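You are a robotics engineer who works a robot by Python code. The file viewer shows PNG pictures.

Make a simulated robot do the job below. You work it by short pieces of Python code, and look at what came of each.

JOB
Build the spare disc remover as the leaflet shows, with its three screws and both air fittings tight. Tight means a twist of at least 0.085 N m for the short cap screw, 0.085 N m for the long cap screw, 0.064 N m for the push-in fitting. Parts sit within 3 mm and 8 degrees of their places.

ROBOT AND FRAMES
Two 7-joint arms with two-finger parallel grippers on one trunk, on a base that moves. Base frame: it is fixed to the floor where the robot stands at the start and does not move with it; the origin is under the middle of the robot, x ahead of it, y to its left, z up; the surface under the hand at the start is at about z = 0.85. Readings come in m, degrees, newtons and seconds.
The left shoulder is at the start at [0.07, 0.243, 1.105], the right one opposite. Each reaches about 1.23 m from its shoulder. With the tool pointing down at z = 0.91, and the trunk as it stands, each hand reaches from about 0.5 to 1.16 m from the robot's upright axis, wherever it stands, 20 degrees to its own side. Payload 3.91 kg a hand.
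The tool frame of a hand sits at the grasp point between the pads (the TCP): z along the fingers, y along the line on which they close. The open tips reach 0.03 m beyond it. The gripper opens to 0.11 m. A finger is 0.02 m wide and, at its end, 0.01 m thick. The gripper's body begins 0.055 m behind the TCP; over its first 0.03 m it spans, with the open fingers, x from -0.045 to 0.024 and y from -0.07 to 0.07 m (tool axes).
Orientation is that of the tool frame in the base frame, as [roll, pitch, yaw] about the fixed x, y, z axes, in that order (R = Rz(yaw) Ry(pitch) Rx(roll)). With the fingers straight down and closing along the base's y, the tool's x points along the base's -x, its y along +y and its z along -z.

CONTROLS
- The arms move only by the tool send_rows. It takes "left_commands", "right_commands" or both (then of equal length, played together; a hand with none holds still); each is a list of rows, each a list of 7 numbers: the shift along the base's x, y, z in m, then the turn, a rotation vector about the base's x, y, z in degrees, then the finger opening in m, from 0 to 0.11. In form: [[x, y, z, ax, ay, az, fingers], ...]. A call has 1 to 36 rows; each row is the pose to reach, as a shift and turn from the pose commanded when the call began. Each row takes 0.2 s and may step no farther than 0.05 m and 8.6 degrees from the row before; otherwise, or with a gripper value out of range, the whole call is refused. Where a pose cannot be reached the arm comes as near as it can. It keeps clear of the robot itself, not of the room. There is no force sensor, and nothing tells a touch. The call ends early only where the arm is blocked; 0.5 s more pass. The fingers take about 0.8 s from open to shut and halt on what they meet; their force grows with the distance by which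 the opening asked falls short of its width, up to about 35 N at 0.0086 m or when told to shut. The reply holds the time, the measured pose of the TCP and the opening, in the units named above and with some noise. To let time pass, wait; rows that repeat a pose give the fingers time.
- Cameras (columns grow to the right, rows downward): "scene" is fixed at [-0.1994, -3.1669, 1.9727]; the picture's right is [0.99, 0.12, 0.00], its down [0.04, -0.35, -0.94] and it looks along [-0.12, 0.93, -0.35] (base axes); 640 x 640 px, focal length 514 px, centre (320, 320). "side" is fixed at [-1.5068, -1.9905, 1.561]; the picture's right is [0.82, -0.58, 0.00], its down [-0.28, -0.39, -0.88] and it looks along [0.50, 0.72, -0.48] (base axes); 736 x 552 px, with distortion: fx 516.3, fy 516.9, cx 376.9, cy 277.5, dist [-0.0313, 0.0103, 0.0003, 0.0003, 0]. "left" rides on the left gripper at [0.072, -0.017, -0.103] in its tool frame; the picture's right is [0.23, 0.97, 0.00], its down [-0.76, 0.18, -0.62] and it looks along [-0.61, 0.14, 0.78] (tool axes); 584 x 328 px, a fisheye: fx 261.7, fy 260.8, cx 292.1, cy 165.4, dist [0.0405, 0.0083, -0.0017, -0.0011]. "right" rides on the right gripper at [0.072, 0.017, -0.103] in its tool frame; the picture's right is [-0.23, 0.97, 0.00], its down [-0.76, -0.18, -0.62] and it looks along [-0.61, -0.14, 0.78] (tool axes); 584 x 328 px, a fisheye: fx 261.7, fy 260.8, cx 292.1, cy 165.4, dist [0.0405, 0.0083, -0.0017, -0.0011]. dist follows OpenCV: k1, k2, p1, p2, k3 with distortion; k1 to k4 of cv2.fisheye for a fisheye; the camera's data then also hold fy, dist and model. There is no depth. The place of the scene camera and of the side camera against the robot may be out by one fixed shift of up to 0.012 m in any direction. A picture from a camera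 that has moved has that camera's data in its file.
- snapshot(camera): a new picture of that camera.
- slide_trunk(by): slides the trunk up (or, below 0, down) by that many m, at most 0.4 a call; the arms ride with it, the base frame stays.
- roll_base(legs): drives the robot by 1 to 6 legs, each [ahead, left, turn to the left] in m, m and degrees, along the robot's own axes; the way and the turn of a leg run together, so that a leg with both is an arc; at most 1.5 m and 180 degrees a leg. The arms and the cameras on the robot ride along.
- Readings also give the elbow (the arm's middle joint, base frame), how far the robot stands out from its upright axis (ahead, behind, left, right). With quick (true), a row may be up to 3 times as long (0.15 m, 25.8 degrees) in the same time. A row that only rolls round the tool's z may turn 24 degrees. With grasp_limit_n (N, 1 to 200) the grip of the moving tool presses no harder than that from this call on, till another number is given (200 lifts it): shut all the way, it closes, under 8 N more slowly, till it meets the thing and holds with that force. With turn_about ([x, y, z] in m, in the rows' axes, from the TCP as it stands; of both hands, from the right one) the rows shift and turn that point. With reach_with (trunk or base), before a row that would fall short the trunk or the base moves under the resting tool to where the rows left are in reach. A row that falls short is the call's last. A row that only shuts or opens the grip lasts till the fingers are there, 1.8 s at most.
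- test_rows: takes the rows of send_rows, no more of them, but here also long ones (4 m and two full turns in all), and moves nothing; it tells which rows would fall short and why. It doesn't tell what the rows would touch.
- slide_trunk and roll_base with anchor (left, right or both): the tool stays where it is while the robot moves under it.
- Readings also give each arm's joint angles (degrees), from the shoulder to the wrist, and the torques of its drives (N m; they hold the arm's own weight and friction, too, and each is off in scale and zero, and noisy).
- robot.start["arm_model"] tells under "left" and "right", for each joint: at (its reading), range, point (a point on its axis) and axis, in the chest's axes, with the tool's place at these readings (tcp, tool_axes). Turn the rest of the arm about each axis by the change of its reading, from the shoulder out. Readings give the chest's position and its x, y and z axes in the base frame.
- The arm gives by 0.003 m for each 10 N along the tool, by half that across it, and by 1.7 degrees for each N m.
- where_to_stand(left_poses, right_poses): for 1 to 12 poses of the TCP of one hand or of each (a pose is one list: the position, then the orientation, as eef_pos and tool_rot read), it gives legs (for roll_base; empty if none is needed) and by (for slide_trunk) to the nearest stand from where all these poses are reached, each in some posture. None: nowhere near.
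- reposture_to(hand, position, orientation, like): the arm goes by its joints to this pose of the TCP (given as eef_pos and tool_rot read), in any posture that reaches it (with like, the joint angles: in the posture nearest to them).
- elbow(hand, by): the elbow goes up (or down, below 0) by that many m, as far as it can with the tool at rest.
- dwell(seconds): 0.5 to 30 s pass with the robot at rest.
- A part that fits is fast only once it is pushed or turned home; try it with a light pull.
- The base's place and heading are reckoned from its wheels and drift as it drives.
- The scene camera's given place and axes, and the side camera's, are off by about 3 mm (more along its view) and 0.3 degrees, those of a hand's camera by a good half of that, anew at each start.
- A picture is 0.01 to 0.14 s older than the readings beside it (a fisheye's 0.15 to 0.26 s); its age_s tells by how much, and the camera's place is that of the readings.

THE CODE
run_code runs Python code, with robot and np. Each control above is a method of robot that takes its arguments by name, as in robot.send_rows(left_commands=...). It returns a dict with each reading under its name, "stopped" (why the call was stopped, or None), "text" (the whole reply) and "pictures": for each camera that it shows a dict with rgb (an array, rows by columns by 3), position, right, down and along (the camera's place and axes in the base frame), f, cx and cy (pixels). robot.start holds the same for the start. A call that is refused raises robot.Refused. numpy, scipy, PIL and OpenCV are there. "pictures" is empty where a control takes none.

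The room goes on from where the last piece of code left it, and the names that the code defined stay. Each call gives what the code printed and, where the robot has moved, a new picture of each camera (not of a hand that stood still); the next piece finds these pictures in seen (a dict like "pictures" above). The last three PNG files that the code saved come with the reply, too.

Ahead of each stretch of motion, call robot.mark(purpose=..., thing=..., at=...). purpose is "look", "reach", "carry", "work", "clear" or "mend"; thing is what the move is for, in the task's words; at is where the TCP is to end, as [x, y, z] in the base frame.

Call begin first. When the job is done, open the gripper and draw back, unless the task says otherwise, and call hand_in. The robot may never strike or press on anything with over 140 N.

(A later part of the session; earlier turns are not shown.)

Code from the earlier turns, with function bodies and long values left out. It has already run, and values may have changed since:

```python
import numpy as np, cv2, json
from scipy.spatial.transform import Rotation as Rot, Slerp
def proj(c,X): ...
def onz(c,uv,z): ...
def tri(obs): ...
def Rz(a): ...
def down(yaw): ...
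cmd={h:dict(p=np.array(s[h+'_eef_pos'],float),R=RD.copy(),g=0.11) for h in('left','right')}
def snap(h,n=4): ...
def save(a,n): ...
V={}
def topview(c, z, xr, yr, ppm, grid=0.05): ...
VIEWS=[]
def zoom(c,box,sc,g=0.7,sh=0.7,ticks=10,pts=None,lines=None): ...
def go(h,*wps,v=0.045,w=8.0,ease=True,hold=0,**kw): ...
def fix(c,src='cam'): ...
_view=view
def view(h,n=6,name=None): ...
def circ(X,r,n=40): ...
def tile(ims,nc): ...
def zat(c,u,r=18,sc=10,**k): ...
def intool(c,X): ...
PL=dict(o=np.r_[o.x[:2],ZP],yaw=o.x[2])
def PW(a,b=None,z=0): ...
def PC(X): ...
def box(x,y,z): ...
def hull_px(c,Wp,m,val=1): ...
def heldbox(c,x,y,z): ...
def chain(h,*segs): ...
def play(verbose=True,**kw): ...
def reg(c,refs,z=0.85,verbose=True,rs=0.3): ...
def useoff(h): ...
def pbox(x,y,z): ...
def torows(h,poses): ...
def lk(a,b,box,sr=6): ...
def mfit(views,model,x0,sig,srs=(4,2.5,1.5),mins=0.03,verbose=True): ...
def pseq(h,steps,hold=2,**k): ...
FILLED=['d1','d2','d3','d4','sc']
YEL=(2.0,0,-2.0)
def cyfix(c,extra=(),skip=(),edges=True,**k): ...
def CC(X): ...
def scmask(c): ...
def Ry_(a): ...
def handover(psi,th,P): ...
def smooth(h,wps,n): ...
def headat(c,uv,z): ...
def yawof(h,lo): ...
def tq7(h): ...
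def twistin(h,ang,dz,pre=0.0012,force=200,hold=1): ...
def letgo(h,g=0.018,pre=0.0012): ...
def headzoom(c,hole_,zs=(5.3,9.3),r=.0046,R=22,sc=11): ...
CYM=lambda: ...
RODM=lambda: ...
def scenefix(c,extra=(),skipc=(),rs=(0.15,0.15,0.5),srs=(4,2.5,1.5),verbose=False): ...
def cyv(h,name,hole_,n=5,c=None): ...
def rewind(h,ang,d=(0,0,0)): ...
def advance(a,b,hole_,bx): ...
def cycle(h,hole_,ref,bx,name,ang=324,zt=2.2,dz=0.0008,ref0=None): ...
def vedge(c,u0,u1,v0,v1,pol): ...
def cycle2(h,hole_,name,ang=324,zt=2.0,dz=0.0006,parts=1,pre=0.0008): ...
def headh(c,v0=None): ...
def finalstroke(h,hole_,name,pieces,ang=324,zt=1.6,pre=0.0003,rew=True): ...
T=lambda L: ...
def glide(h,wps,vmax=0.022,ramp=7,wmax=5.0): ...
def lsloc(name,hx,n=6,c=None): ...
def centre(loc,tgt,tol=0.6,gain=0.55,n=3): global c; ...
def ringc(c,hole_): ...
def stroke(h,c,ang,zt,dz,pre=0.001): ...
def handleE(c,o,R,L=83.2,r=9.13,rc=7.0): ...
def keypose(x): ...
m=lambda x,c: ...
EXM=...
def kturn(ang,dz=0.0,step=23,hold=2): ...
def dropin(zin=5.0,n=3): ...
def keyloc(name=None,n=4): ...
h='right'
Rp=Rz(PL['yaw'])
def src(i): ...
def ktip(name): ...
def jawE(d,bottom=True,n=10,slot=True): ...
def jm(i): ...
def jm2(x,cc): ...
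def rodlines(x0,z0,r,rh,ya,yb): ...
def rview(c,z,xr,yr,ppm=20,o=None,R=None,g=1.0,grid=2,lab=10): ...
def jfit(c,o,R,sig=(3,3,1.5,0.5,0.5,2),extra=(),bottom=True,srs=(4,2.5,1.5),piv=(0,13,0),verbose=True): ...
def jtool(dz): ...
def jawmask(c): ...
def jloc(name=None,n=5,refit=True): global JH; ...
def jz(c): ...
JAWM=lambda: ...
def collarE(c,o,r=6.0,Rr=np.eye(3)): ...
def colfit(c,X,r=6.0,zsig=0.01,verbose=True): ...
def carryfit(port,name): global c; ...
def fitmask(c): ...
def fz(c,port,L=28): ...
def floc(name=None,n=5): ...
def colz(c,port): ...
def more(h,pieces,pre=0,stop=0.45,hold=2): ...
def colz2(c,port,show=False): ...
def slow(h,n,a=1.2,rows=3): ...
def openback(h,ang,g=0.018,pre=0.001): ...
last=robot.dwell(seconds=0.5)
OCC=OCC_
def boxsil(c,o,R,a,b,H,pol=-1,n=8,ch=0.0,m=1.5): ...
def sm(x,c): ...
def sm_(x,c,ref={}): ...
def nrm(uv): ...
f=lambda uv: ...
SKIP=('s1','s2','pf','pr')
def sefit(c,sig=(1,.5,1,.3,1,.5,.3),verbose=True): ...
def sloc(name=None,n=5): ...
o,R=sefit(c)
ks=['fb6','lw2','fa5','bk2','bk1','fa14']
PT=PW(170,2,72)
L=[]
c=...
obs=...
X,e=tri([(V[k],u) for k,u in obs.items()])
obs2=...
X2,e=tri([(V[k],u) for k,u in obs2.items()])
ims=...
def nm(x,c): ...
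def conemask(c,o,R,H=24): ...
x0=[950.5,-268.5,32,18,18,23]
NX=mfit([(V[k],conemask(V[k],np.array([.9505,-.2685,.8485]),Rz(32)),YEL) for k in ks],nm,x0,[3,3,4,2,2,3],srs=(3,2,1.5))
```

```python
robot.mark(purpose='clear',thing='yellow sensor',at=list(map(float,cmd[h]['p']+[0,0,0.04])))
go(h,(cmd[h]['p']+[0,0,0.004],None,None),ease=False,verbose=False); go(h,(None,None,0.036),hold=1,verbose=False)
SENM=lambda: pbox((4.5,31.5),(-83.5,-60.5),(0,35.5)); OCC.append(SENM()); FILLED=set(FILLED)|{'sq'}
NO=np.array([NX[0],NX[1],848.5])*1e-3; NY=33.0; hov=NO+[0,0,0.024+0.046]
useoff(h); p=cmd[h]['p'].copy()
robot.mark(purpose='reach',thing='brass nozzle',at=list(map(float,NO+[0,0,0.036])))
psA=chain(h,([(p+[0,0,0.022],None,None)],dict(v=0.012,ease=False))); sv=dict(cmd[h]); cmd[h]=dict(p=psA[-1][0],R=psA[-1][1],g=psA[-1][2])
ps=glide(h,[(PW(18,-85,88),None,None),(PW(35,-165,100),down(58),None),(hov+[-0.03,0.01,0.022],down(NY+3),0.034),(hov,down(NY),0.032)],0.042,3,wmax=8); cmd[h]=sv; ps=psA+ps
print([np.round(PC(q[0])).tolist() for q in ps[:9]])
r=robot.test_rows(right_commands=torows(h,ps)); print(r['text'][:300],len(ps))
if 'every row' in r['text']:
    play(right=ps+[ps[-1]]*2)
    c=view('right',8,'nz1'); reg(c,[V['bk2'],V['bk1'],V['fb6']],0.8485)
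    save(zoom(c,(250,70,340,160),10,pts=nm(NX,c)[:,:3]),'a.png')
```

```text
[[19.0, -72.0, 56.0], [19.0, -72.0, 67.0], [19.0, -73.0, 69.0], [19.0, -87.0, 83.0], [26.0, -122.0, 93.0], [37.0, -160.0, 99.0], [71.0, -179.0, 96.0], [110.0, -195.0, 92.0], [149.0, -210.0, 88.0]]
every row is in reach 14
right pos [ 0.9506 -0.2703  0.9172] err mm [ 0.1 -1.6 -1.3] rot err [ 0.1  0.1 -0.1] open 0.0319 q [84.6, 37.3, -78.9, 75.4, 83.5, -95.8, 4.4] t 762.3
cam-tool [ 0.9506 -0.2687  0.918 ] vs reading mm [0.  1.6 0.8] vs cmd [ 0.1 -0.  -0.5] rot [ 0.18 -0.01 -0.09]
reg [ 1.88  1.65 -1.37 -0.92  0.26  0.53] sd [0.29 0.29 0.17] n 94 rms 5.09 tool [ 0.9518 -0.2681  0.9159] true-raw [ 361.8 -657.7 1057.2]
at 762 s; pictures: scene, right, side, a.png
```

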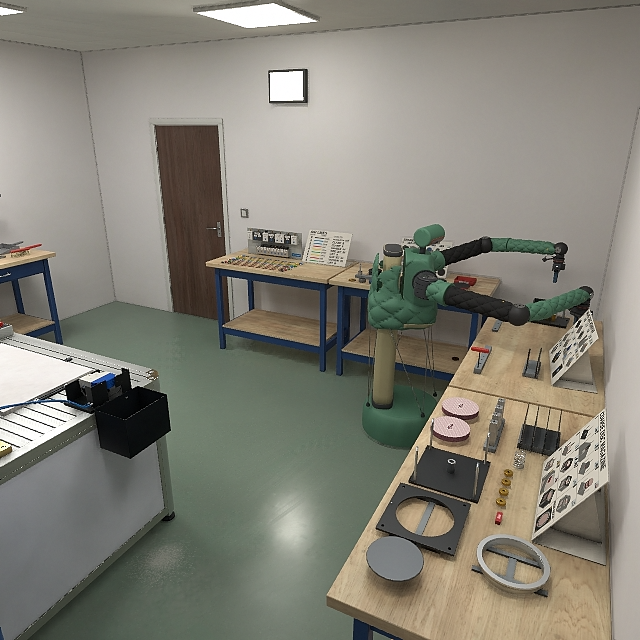

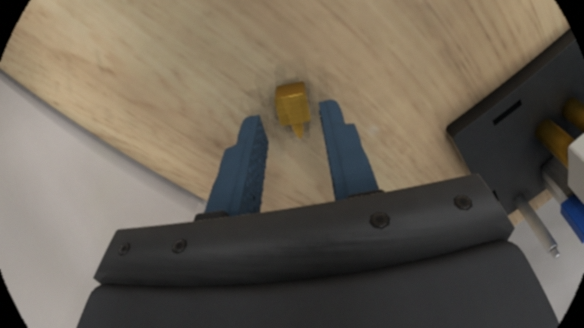

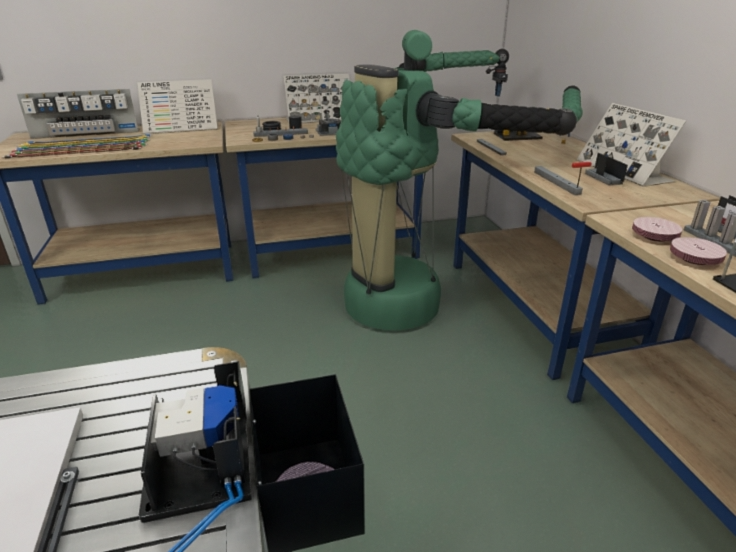

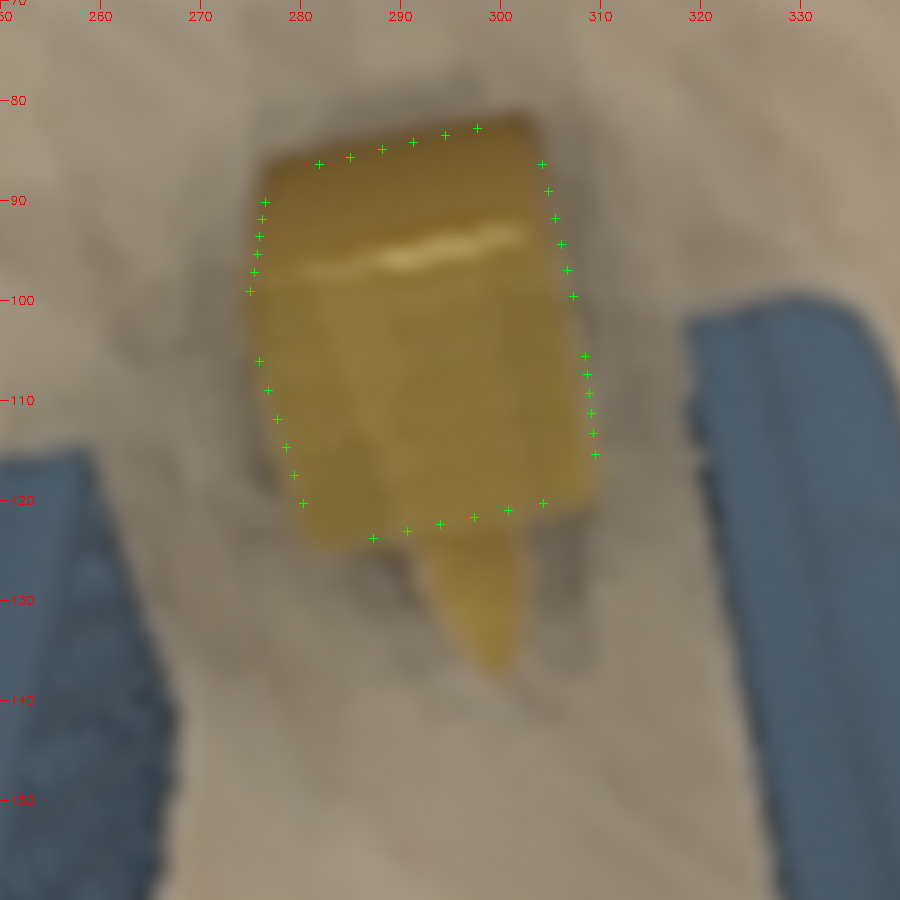

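```python
c=fix(V['nz1'])
def nm(x,c,z=848.5): return boxsil(c,np.array([x[0],x[1],z])*1e-3,Rz(x[2]),x[3],x[4],x[5],ch=0.7,n=8)
NX1=mfit([(c,conemask(c,NO,Rz(NY)),YEL)],nm,[*NX[:2],33,18,18,24],[3,3,4,.4,.4,1],srs=(4,2,1.5))
NO=np.array([NX1[0],NX1[1],848.5])*1e-3; NY=NX1[2]; g=NO+[0,0,0.036]
ps=smooth(h,[(g+[0,0,0.02],down(NY),0.031),(g,None,0.03)],6); play(right=ps+[ps[-1]]*2)
c=view('right',5,'nz2'); reg(c,[V['nz1']],0.8485)
x=mfit([(c,conemask(c,NO,Rz(NY)),YEL)],nm,NX1,[1.5,1.5,2,.3,.3,.7],srs=(3,2,1.5)); o=np.array([x[0],x[1],848.5])*1e-3
e=intool(c,o); print('nozzle base in tool',e*1e3,'yaw diff',np.degrees(Rot.from_matrix(c['M']@down(x[2]).T).as_rotvec()))
if abs(e[0])>0.0015 or abs(e[1])>0.001:
    go(h,(cmd[h]['p']+c['M']@(e*[0.55,0.65,0]),None,0.025),ease=False,hold=1,verbose=False)
go(h,(None,None,0.004),hold=1,grasp_limit_n=200)
c=view('right',6,'nz3'); reg(c,[V['nz1'],V['nz2']],0.8485)
NX2=x; x=mfit([(c,conemask(c,NO,Rz(NY)),YEL)],nm,NX2,[1,1,2,.2,.2,.3],srs=(3,2,1.5)); o=np.array([x[0],x[1],848.5])*1e-3
NH=(intool(c,o),c['M'].T@Rz(x[2])); print('nozzle base in tool',NH[0]*1e3,np.round(NH[1],3))
save(tile([zoom(V[k],(260,90,325,175),9,pts=nm(xx,V[k])[:,:3]) for k,xx in(('nz2',NX2),('nz3',x))],2),'a.png')
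```

```text
mfit [ 950.27 -268.52   32.11   18.01   18.8    25.41] 
  sd [0.16 0.08 0.64 0.29 0.13 0.53] n [42] med 0.15 out 0
right pos [ 0.9504 -0.2688  0.8846] err mm [ 0.1 -0.3  0.1] rot err [ 0.2  0.1 -0.1] open 0.0299 q [84.0, 37.4, -81.0, 75.3, 83.8, -93.4, 5.4] t 764.0
cam-tool [ 0.9512 -0.2695  0.8848] vs reading mm [ 0.8 -0.7  0.2] vs cmd [ 0.9 -1.   0.3] rot [ 0.15  0.   -0.1 ]
reg [-0.65  3.69 -0.09 -0.    0.1  -0.09] sd [0.05 0.07 0.03] n 74 rms 0.67 tool [ 0.9504 -0.2659  0.8846] true-raw [ 360.6 -655.7 1059.9]
mfit [ 950.33 -268.72   32.23   18.01   18.86   24.9 ] 
  sd [0.14 0.07 0.59 0.23 0.11 0.33] n [42] med 0.19 out 3
nozzle base in tool [ 1.5248 -2.4852 36.0501] yaw diff [ 0.1531  0.1006 -0.3092]
right pos [ 0.9517 -0.271   0.8862] err mm [ 1.3 -0.7  1.7] rot err [ 0.1  0.2 -0.1] open 0.0197 q [84.0, 37.5, -80.9, 75.2, 83.8, -93.6, 5.2] t 765.7
cam-tool [ 0.9506 -0.2715  0.8852] vs reading mm [-1.1 -0.5 -1. ] vs cmd [ 0.1 -1.2  0.7] rot [ 0.16  0.24 -0.17]
reg [-0.11  2.73  0.16 -0.01 -0.05 -0.03] sd [0.03 0.05 0.02] n 152 rms 0.77 tool [ 0.9505 -0.2689  0.8854] true-raw [ 360.6 -656.8 1060.7]
mfit [ 950.67 -269.24   30.84   18.1    18.56   24.77] 
  sd [0.1  0.07 0.63 0.16 0.12 0.23] n [40] med 0.2 out 1
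nozzle base in tool [ 0.0329 -0.5339 36.8788] [[-1.    -0.019  0.001]
 [-0.019  1.     0.004]
 [-0.002  0.004 -1.   ]]
at 766 s; pictures: scene, right, side, a.png
```

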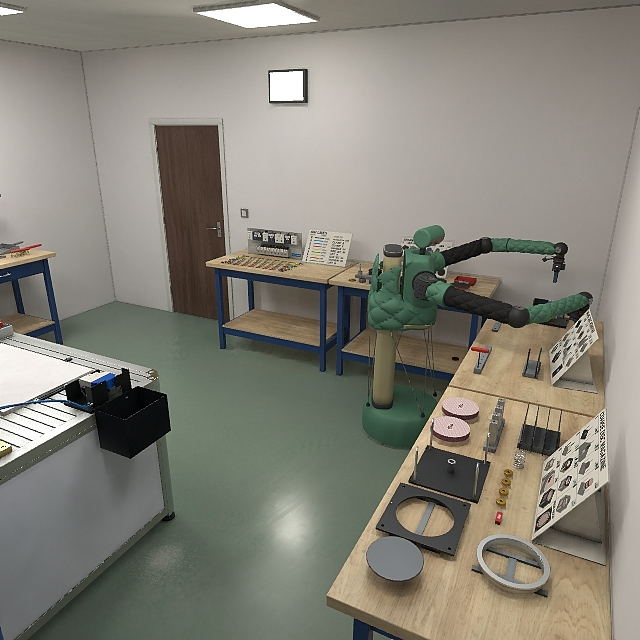

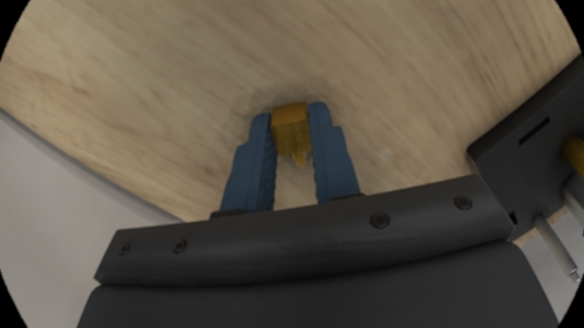

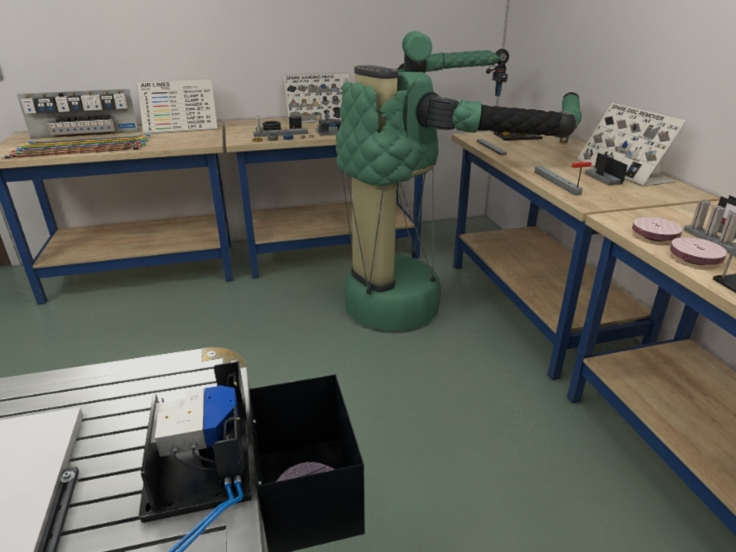

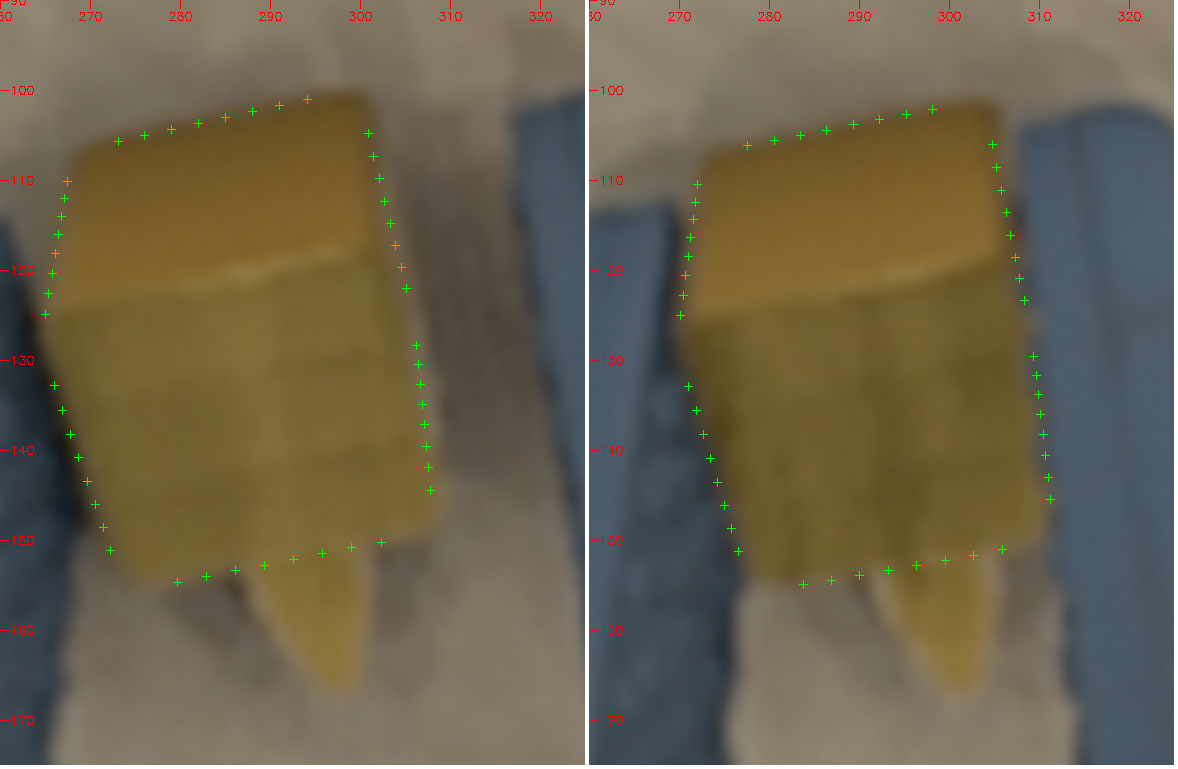

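```python
NH=(np.array([0.0,-0.0002,0.0368]),np.diag([-1.,1,-1])); NT=PW(172,2,71)
M=down(PL['yaw']+90); tp=NT+[0,0,0.010+0.012]-M@NH[0]
useoff(h); p=cmd[h]['p'].copy()
robot.mark(purpose='carry',thing='brass nozzle',at=list(map(float,tp-[0,0,0.022])))
ps=glide(h,[(p+[0,0,0.025],None,None),(p+[0.008,0.03,0.085],down(38),None),(PW(205,-70,155),down(58),None),(tp+Rp@[0.004,-0.008,0.02],M,None),(tp,None,None)],0.03,5,wmax=7)
print([np.round(PC(q[0]+q[1]@NH[0])).tolist() for q in ps[6:]])
r=robot.test_rows(right_commands=torows(h,ps)); print(r['text'][:200],len(ps))
if 'every row' in r['text']:
    play(right=ps+[ps[-1]]*2)
    def nzmask(c): return [heldbox(c,(-.028,.011),(-.011,.011),(.011,.038))]
    c=fix(_view(h,10,'nz4')); scenefix(c,nzmask(c)+EXM,SKIP,verbose=True)
    o,R=c['p']+c['M']@NH[0],c['M']@NH[1]; print(PC(o))
    save(tile([zoom(c,(260,50,325,175),8,pts=boxsil(c,o,R,18.1,18.8,24.8,ch=.7)[:,:3],lines=[[circ(NT+[0,0,.01],.004)],[circ(NT,.007),circ(PW(172,2,0),.007)]]),zoom(c,(260,50,325,175),8)],2),'a.png')
```

```text
[[259.0, -182.0, 81.0], [247.0, -156.0, 89.0], [234.0, -131.0, 98.0], [222.0, -105.0, 106.0], [210.0, -80.0, 114.0], [198.0, -53.0, 117.0], [186.0, -27.0, 115.0], [177.0, -9.0, 108.0], [173.0, -1.0, 99.0], [172.0, 2.0, 94.0], [172.0, 2.0, 93.0]]
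every row is in reach 17
right pos [0.9553 0.0017 0.994 ] err mm [-0.8 -0.2  0.2] rot err [-0.2  0.2 -0.3] open 0.0034 q [89.9, 16.0, -79.2, 67.0, 85.1, -99.7, -14.6] t 770.4
fit [-1.27  1.06 -2.27  0.01 -0.02  0.27] sd [0.61 0.47 0.71] n [46, 6] med 0.1 out 1
[170.3786   1.851   92.2318]
at 770 s; pictures: scene, right, side, a.png
```

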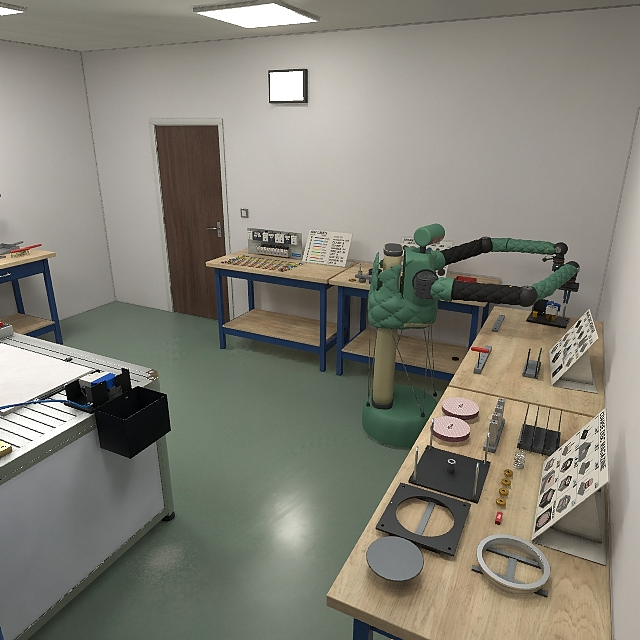

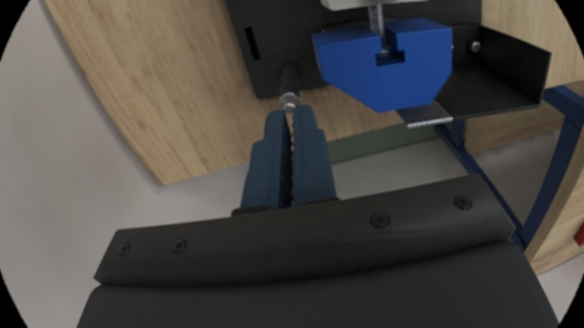

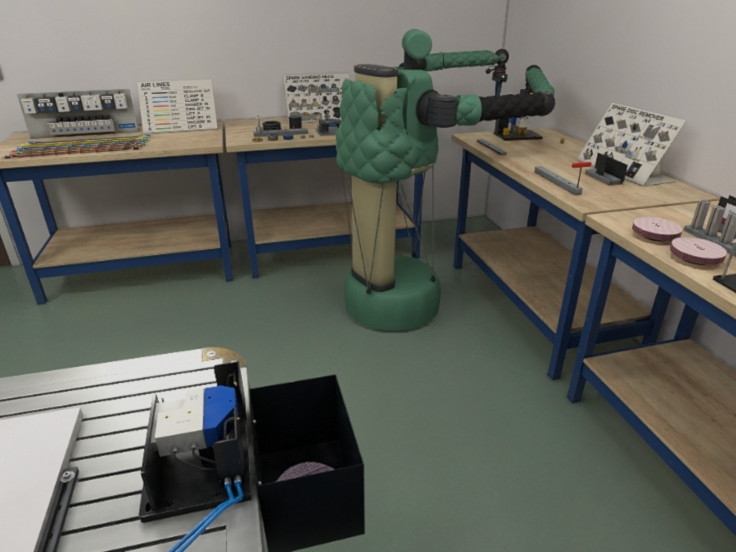

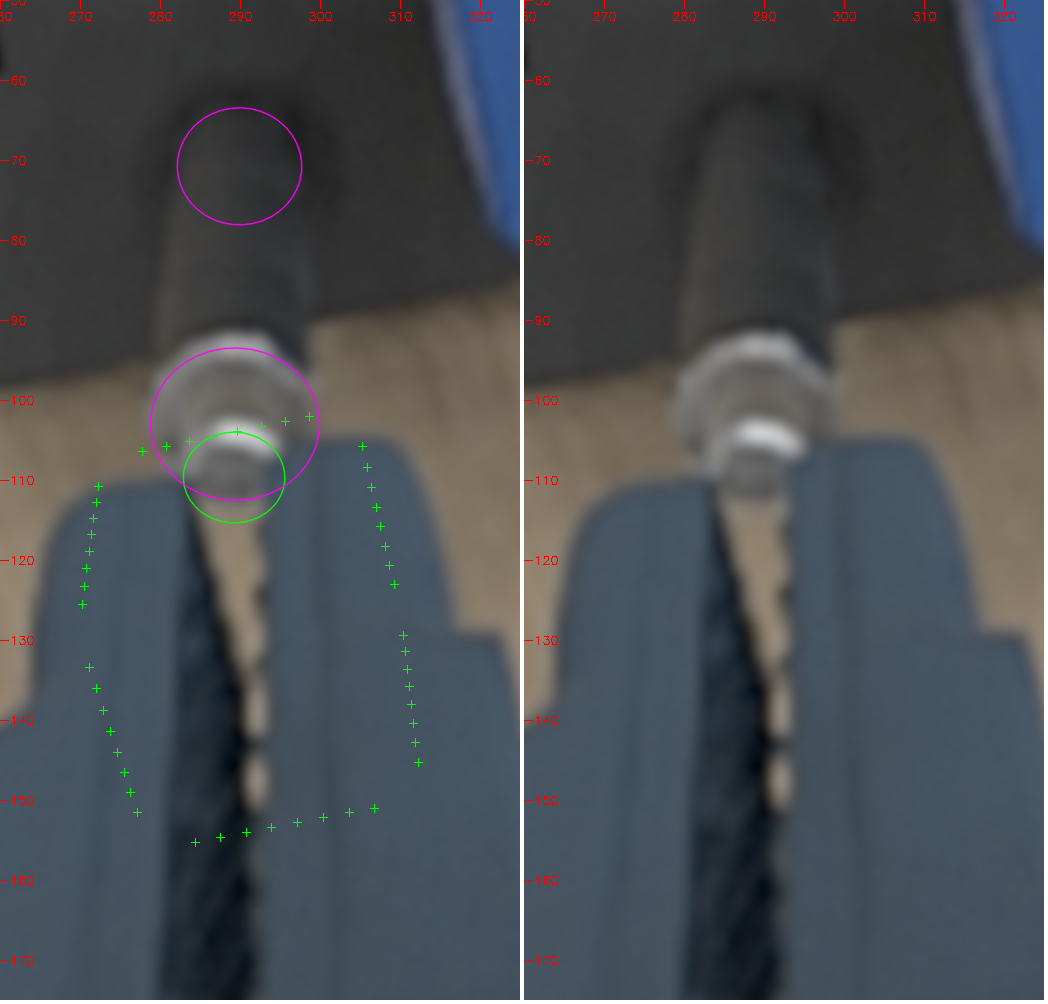

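```python
cl=fix(_view('left',10,'nzL')); cs=snap('side',10)
save(tile([zoom(V['fa4L'],(0,105,75,180),7),zoom(cl,(0,105,75,180),7)],2),'a.png')
save(zoom(cs,(490,100,610,170),9),'b.png')
print(last['right_opening'],last['text'][:1500])
```

```text
0.0034 clock: 770.4
left_eef_pos: [0.9534, 0.2447, 1.0587]
left_tool_rot: [-179.9, 0.0, 155.2]
left_opening: 0.0177
left_joint angles: [103.4, 34.7, -96.1, 72.7, -80.3, 94.3, -166.9]
left_joint torques: [36.37, -5.79, 20.1, -3.88, 0.81, 0.03, 0.09]
left_elbow: [0.5266, 0.522, 1.2129]
right_eef_pos: [0.9553, 0.0017, 0.994]
right_tool_rot: [179.9, -0.3, -115.1]
right_opening: 0.0034
right_joint angles: [89.9, 16.0, -79.2, 67.0, 85.1, -99.7, -14.6]
right_joint torques: [62.67, -1.16, 15.98, 1.99, 0.56, -0.09, -0.03]
right_elbow: [0.6, -0.3576, 1.1159]
right joints allow a turn about the tool's z of: [190.0, -150.0]
trunk travel left (down, up): [-0.546, 0.394]
robot x, y, heading: [-0.0017, -0.0013, 0.1]
stands out: [1.017, 0.27, 0.609, 0.447]
chest position: [0.0137, 0.0026, 1.1083]
chest axes: [[0.9999, 0.0, -0.0124], [0.0, 1.0, -0.0014], [0.0124, 0.0014, 0.9999]]
at 770 s; pictures: a.png, b.png
```

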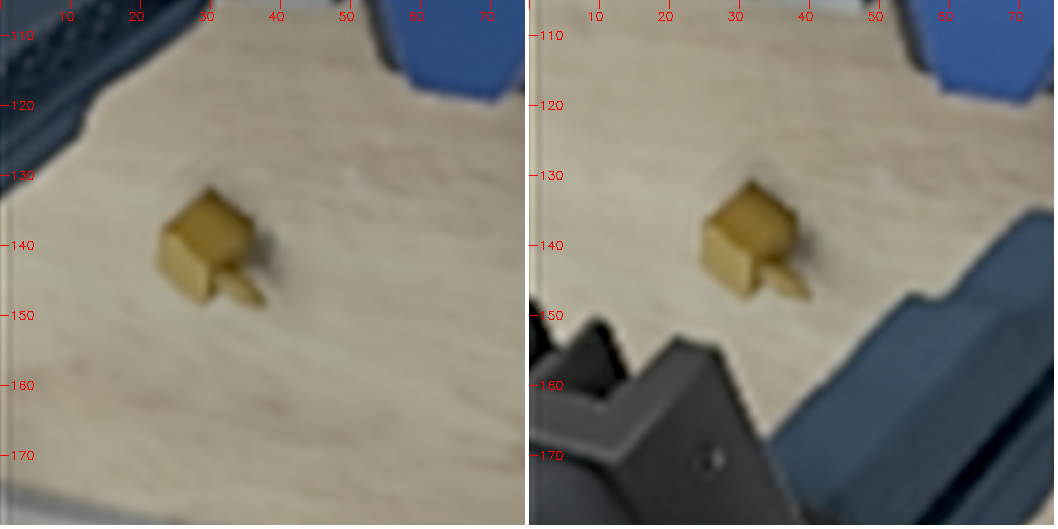

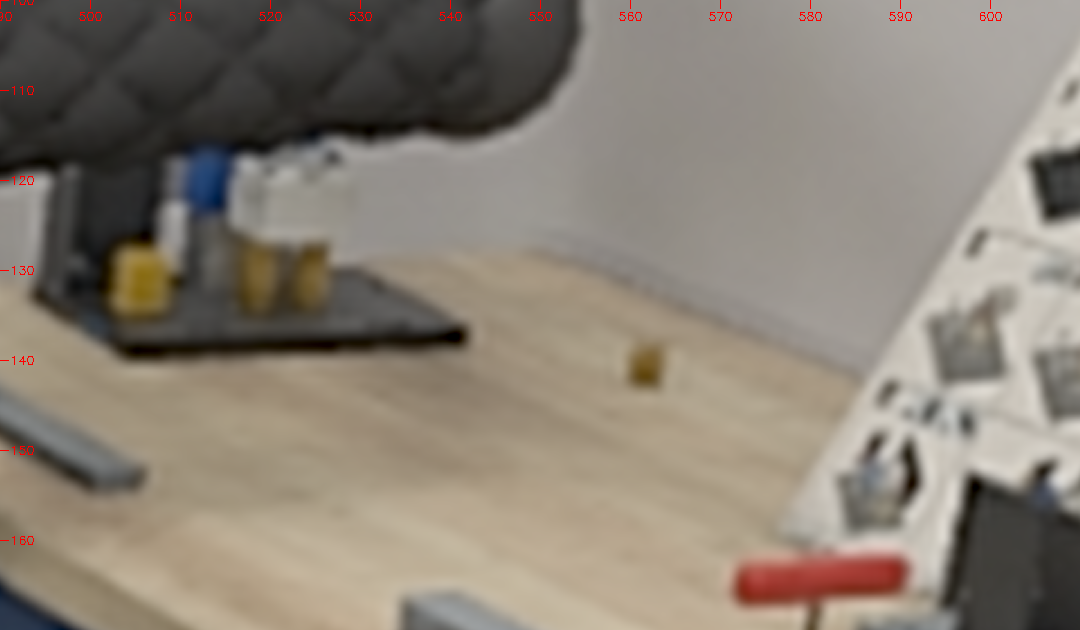

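```python
print([repr(float(q[2])) for q in ps], repr(cmd[h]['g']))
save(tile([zoom(V[k],(255,95,330,165),8) for k in('nz3','se4')],2),'a.png')
print(V['nz2']['g'],V['nz3']['g'])
```

```text
['0.004', '0.004', '0.004', '0.004', '0.004', '0.004', '0.004', '0.004', '0.004', '0.004', '0.004', '0.004', '0.004', '0.004', '0.004', '0.004', '0.004'] np.float64(0.004)
0.0299 0.0197
at 770 s; pictures: a.png
```

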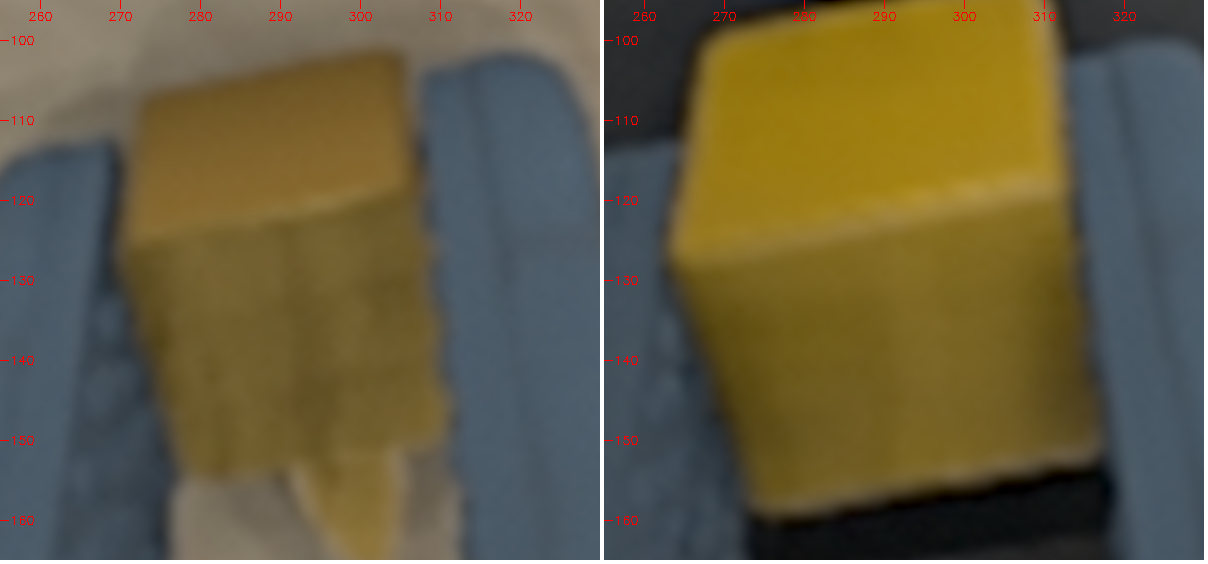

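```python
useoff(h); p=cmd[h]['p'].copy(); hov=NO+[0,0.001,0.024+0.046]
robot.mark(purpose='mend',thing='brass nozzle (left behind; fetch it again)',at=list(map(float,NO+[0,0,0.034])))
ps=glide(h,[(p+Rp@[0.006,-0.008,0.012],None,0.012),(PW(205,-70,140),down(58),0.034),(hov+[0.004,0.03,0.025],down(NY+3),0.036),(hov,down(NY),0.036)],0.042,3,wmax=8)
r=robot.test_rows(right_commands=torows(h,ps)); print(r['text'][:200],len(ps))
if 'every row' in r['text']:
    play(right=ps+[ps[-1]]*2)
    c=view('right',8,'nz5'); reg(c,[V['nz1'],V['nz2']],0.8485)
    save(tile([zoom(V[k],(255,65,335,155),7,pts=nm(NX1,V[k])[:,:3]) for k in('nz1','nz5')],2),'a.png')
```

```text
every row is in reach 11
right pos [ 0.9517 -0.2672  0.9191] err mm [1.4 0.3 0.6] rot err [0.1 0.1 0.1] open 0.0356 q [83.5, 37.0, -77.7, 75.4, 82.6, -96.3, 5.2] t 773.8
cam-tool [ 0.9501 -0.2668  0.918 ] vs reading mm [-1.6  0.4 -1.1] vs cmd [-0.2  0.7 -0.5] rot [0.1  0.04 0.13]
reg [ 0.46  0.65  0.65  0.04 -0.   -0.05] sd [0.05 0.05 0.02] n 162 rms 0.75 tool [ 0.9506 -0.2661  0.9187] true-raw [ 360.8 -656.9 1060. ]
at 774 s; pictures: scene, right, side, a.png
```

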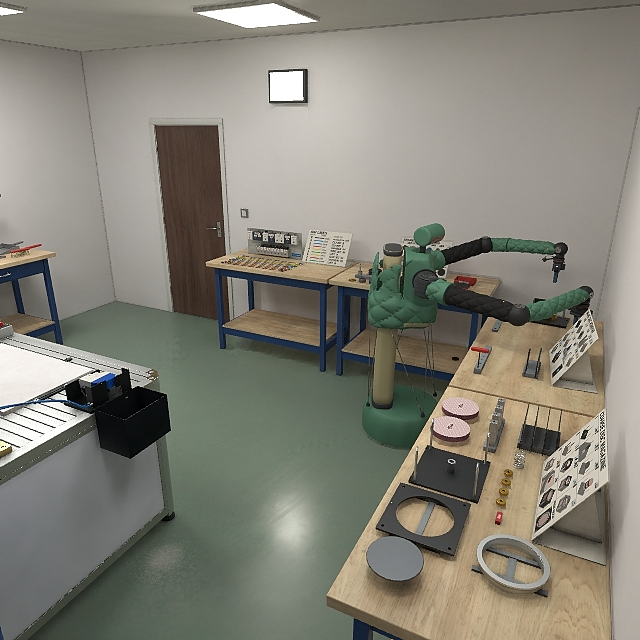

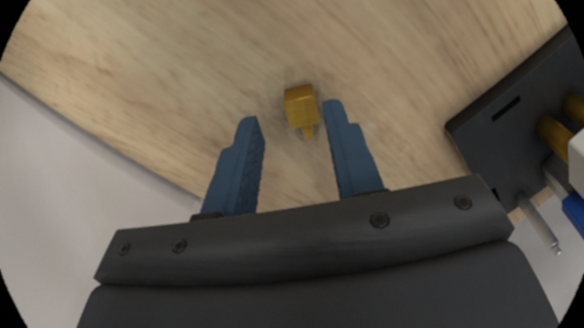

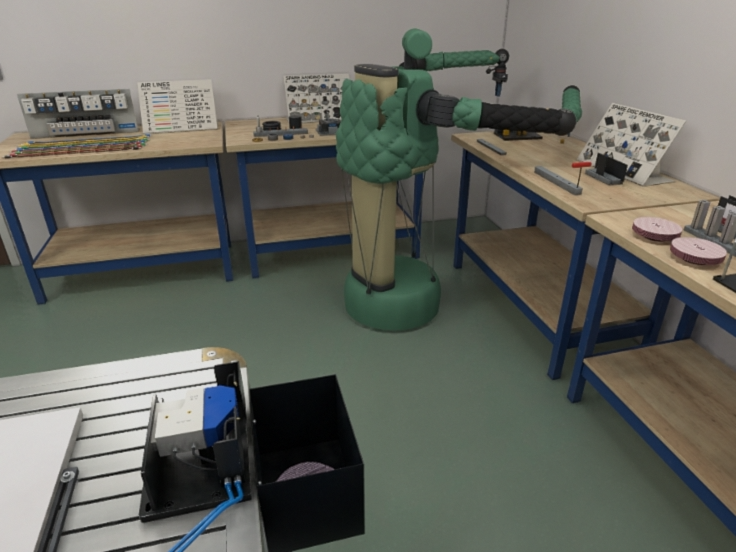

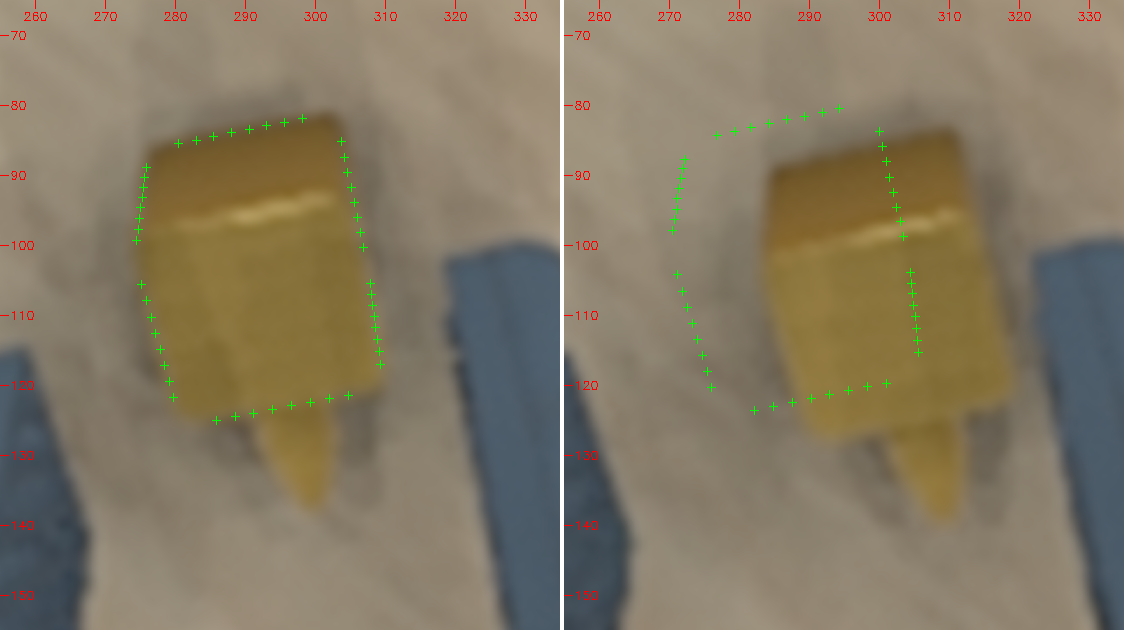

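```python
c=V['nz5']; X=onz(c,(303.5,111.5),0.8485+0.025)[0]; print(X)
NX5=mfit([(c,conemask(c,X*[1,1,0]+[0,0,.8485],Rz(NY)),YEL)],nm,[X[0]*1e3,X[1]*1e3,32,18,18.8,25],[3,3,4,.4,.4,.6],srs=(4,2,1.5))
NO=np.array([NX5[0],NX5[1],848.5])*1e-3; NY=NX5[2]; g=NO+[0,-0.002,0.0328]
ps=smooth(h,[(g+[0,0,0.025],down(NY),0.036),(g,None,0.036)],6); play(right=ps+[ps[-1]]*2)
c=view('right',5,'nz6'); reg(c,[V['nz5'],V['nz2']],0.8485)
x=mfit([(c,conemask(c,NO,Rz(NY)),YEL)],nm,NX5,[1.5,1.5,2,.3,.3,.7],srs=(3,2,1.5)); o=np.array([x[0],x[1],848.5])*1e-3; NX6=x
e=intool(c,o); dy=np.degrees(Rot.from_matrix(c['M']@down(x[2]).T).as_rotvec()); print('nozzle base in tool',e*1e3,'yaw diff',dy)
save(zoom(c,(250,90,335,180),10,pts=nm(x,c)[:,:3]),'a.png')
```

```text
[ 0.9486 -0.2591  0.8735]
mfit [ 950.37 -259.68   34.43   17.97   19.16   25.24] 
  sd [0.14 0.08 0.6  0.27 0.12 0.43] n [42] med 0.16 out 0
right pos [ 0.949  -0.2603  0.8817] err mm [-1.4  1.4  0.4] rot err [0.1 0.3 0.1] open 0.0356 q [81.7, 36.7, -78.9, 75.5, 81.8, -93.8, 3.3] t 775.5
cam-tool [ 0.9497 -0.259   0.8821] vs reading mm [0.7 1.3 0.4] vs cmd [-0.7  2.7  0.8] rot [0.16 0.15 0.13]
reg [-0.49  1.55 -0.98 -0.08  0.05 -0.06] sd [0.03 0.05 0.02] n 138 rms 0.8 tool [ 0.9491 -0.2576  0.881 ] true-raw [ 359.2 -654.2 1059.5]
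mfit [ 950.42 -259.92   33.5    18.06   18.93   24.71] 
  sd [0.13 0.07 0.55 0.23 0.11 0.32] n [42] med 0.19 out 3
nozzle base in tool [ 0.1517 -2.7215 32.5143] yaw diff [0.0784 0.1988 1.0008]
at 776 s; pictures: scene, right, side, a.png
```

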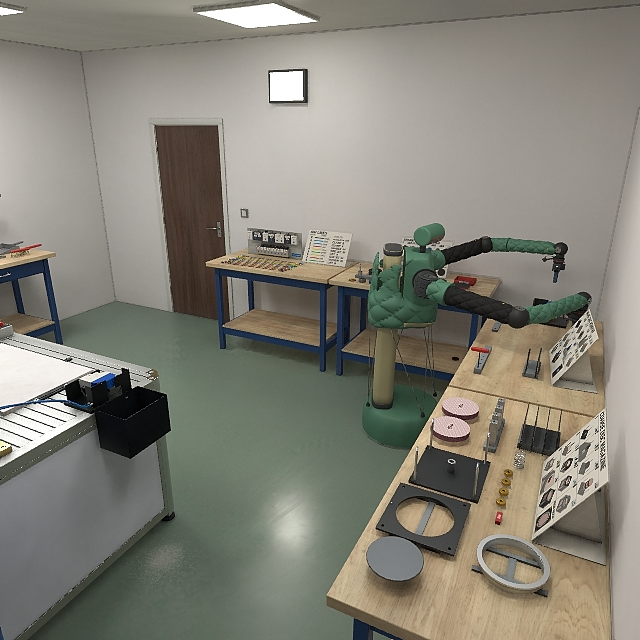

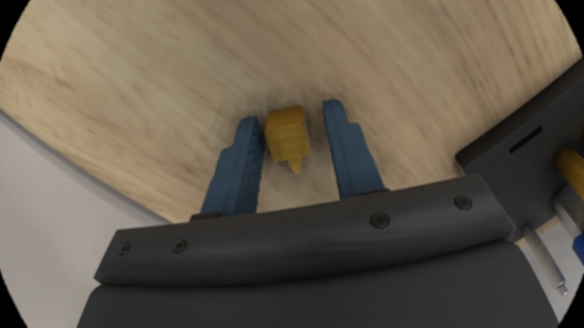

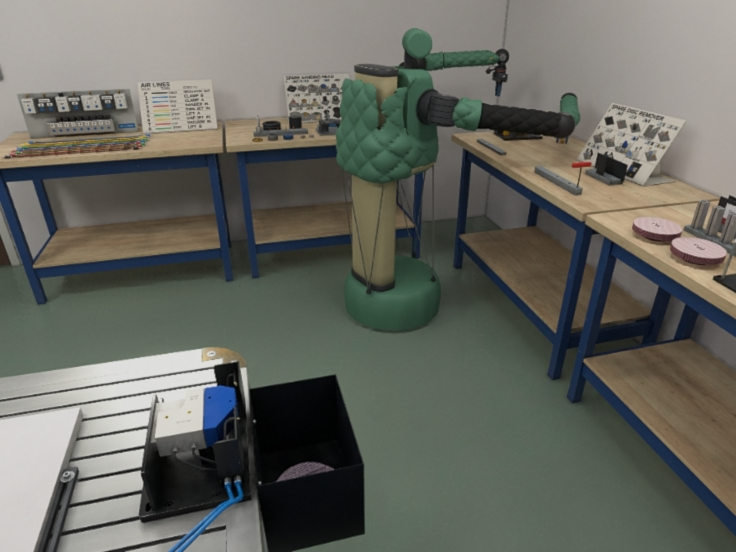

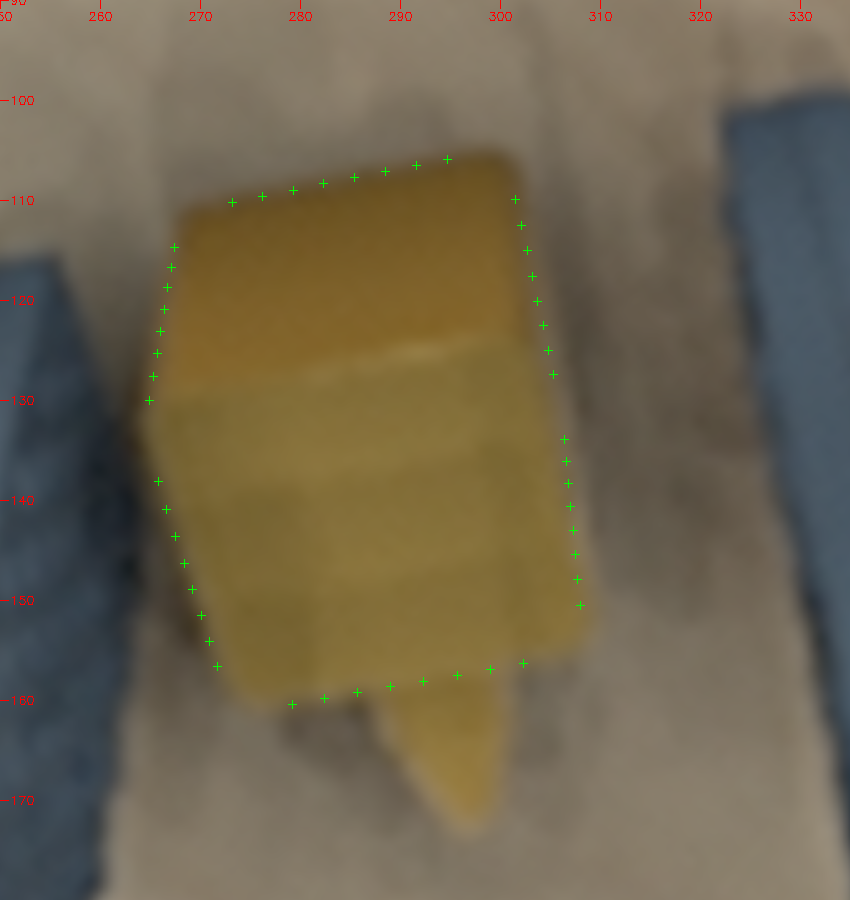

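```python
go(h,(cmd[h]['p']+c['M']@(e*[0.6,0.7,0]),Rz(-0.7)@cmd[h]['R'],0.028),ease=False,hold=1,verbose=False)
go(h,(None,None,0.0),hold=2,grasp_limit_n=200)
c7=view('right',5,'nz7'); print(last['right_opening'],last['right_joint torques'])
ps=smooth(h,[(cmd[h]['p']+[0,0,0.007],None,None)],4); play(right=ps+[ps[-1]]*2)
c8=view('right',5,'nz8'); print(last['right_opening'],lk(c7,c8,(276,112,304,150)))
save(tile([zoom(V[k],(260,95,322,180),8) for k in('nz7','nz8')],2),'a.png')
```

```text
right pos [ 0.951  -0.2621  0.8817] err mm [-0.4  1.2  0.4] rot err [ 0.2  0.2 -0. ] open 0.0195 q [81.6, 36.8, -78.8, 75.2, 81.7, -93.8, 3.8] t 777.0
cam-tool [ 0.9514 -0.2624  0.8805] vs reading mm [ 0.4 -0.3 -1.2] vs cmd [ 0.1  0.9 -0.8] rot [0.2  0.1  0.02]
0.0195 [55.1, 1.54, 15.85, 2.77, 0.52, -0.02, -0.06]
right pos [ 0.95   -0.2629  0.8884] err mm [-1.4  0.4  0.1] rot err [ 0.2  0.1 -0. ] open 0.0195 q [81.9, 36.9, -78.5, 75.5, 81.8, -94.2, 4.0] t 778.3
cam-tool [ 0.9509 -0.2624  0.8885] vs reading mm [0.9 0.5 0.1] vs cmd [-0.5  0.9  0.2] rot [ 0.11 -0.01 -0.06]
0.0195 (array([ 0.0551, -0.3517]), np.float32(0.96351725))
at 778 s; pictures: scene, right, side, a.png
```

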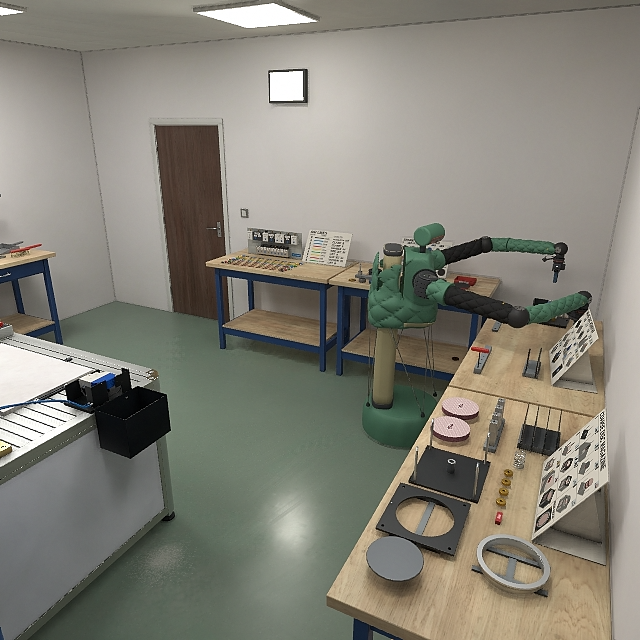

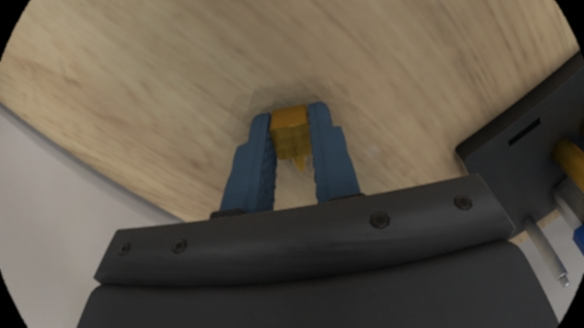

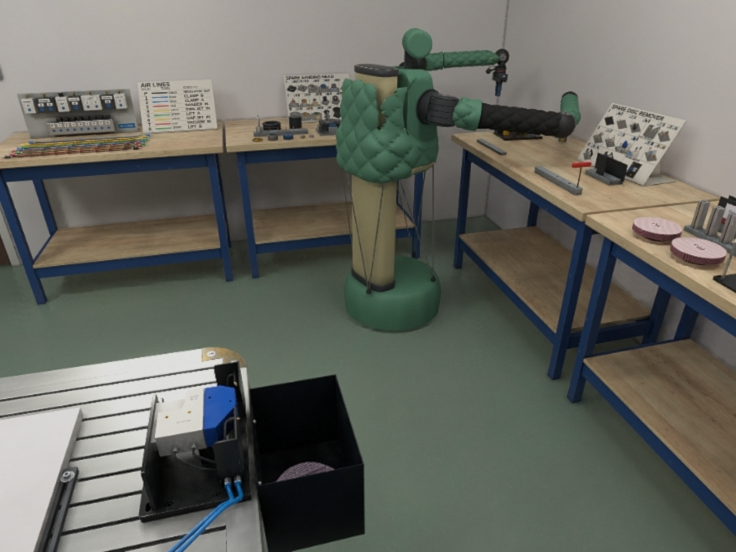

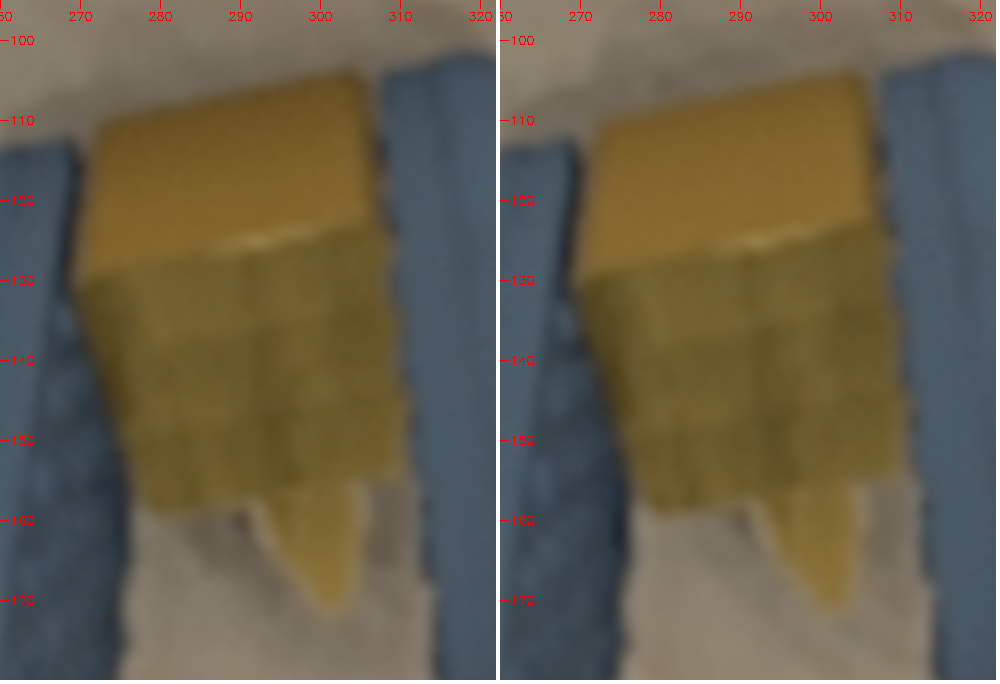

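```python
fix(c7); reg(c7,[V['nz6'],V['nz5']],0.8485)
x=mfit([(c7,conemask(c7,NO,Rz(NY)),YEL)],nm,NX6,[1,1,2,.2,.2,.3],srs=(3,2,1.5)); o=np.array([x[0],x[1],848.5])*1e-3; print(intool(c7,o)*1e3)
NH=(np.array([intool(c7,o)[0],-0.0003,intool(c7,o)[2]+0.0003]),np.diag([-1.,1,-1]))
M=down(PL['yaw']+90); tp=NT+[0,0,0.010+0.008]-M@NH[0]+Rp@[0.001,0,0]
useoff(h); p=cmd[h]['p'].copy()
robot.mark(purpose='carry',thing='brass nozzle',at=list(map(float,tp-[0,0,0.018])))
mid=PW(240,-175,85)
ps=glide(h,[(p+[0,0.006,0.03],None,None),(mid,down(42),None)],0.013,5,wmax=4); print(len(ps),PC(p)); play(right=ps+[ps[-1]])
c9=view('right',5,'nz9'); d=lk(c8,c9,(276,112,304,150)); print(last['right_opening'],d)
save(tile([zoom(V[k],(260,95,322,180),8) for k in('nz8','nz9')],2),'a.png')
```

```text
reg [-0.97  2.48  0.93 -0.04 -0.02 -0.06] sd [0.03 0.05 0.02] n 142 rms 0.75 tool [ 0.9505 -0.26    0.8814] true-raw [ 359.7 -655.  1052.9]
mfit [ 950.71 -260.41   32.3    18.12   18.7    24.47] 
  sd [0.1  0.07 0.65 0.17 0.12 0.23] n [41] med 0.32 out 3
[ 0.0634 -0.5184 32.8991]
14 [ 278.7327 -240.7351   24.2943]
right pos [ 0.9436 -0.1871  0.9497] err mm [-0.2  0.3  0.7] rot err [-0.1  0.1 -0.1] open 0.0195 q [85.4, 32.3, -77.7, 76.6, 83.4, -98.2, 1.5] t 782.0
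cam-tool [ 0.9444 -0.1874  0.9492] vs reading mm [ 0.8 -0.3 -0.5] vs cmd [0.6 0.  0.2] rot [-0.1   0.09 -0.11]
0.0195 (array([-0.0917,  0.2537]), np.float32(0.93372816))
at 782 s; pictures: scene, right, side, a.png
```

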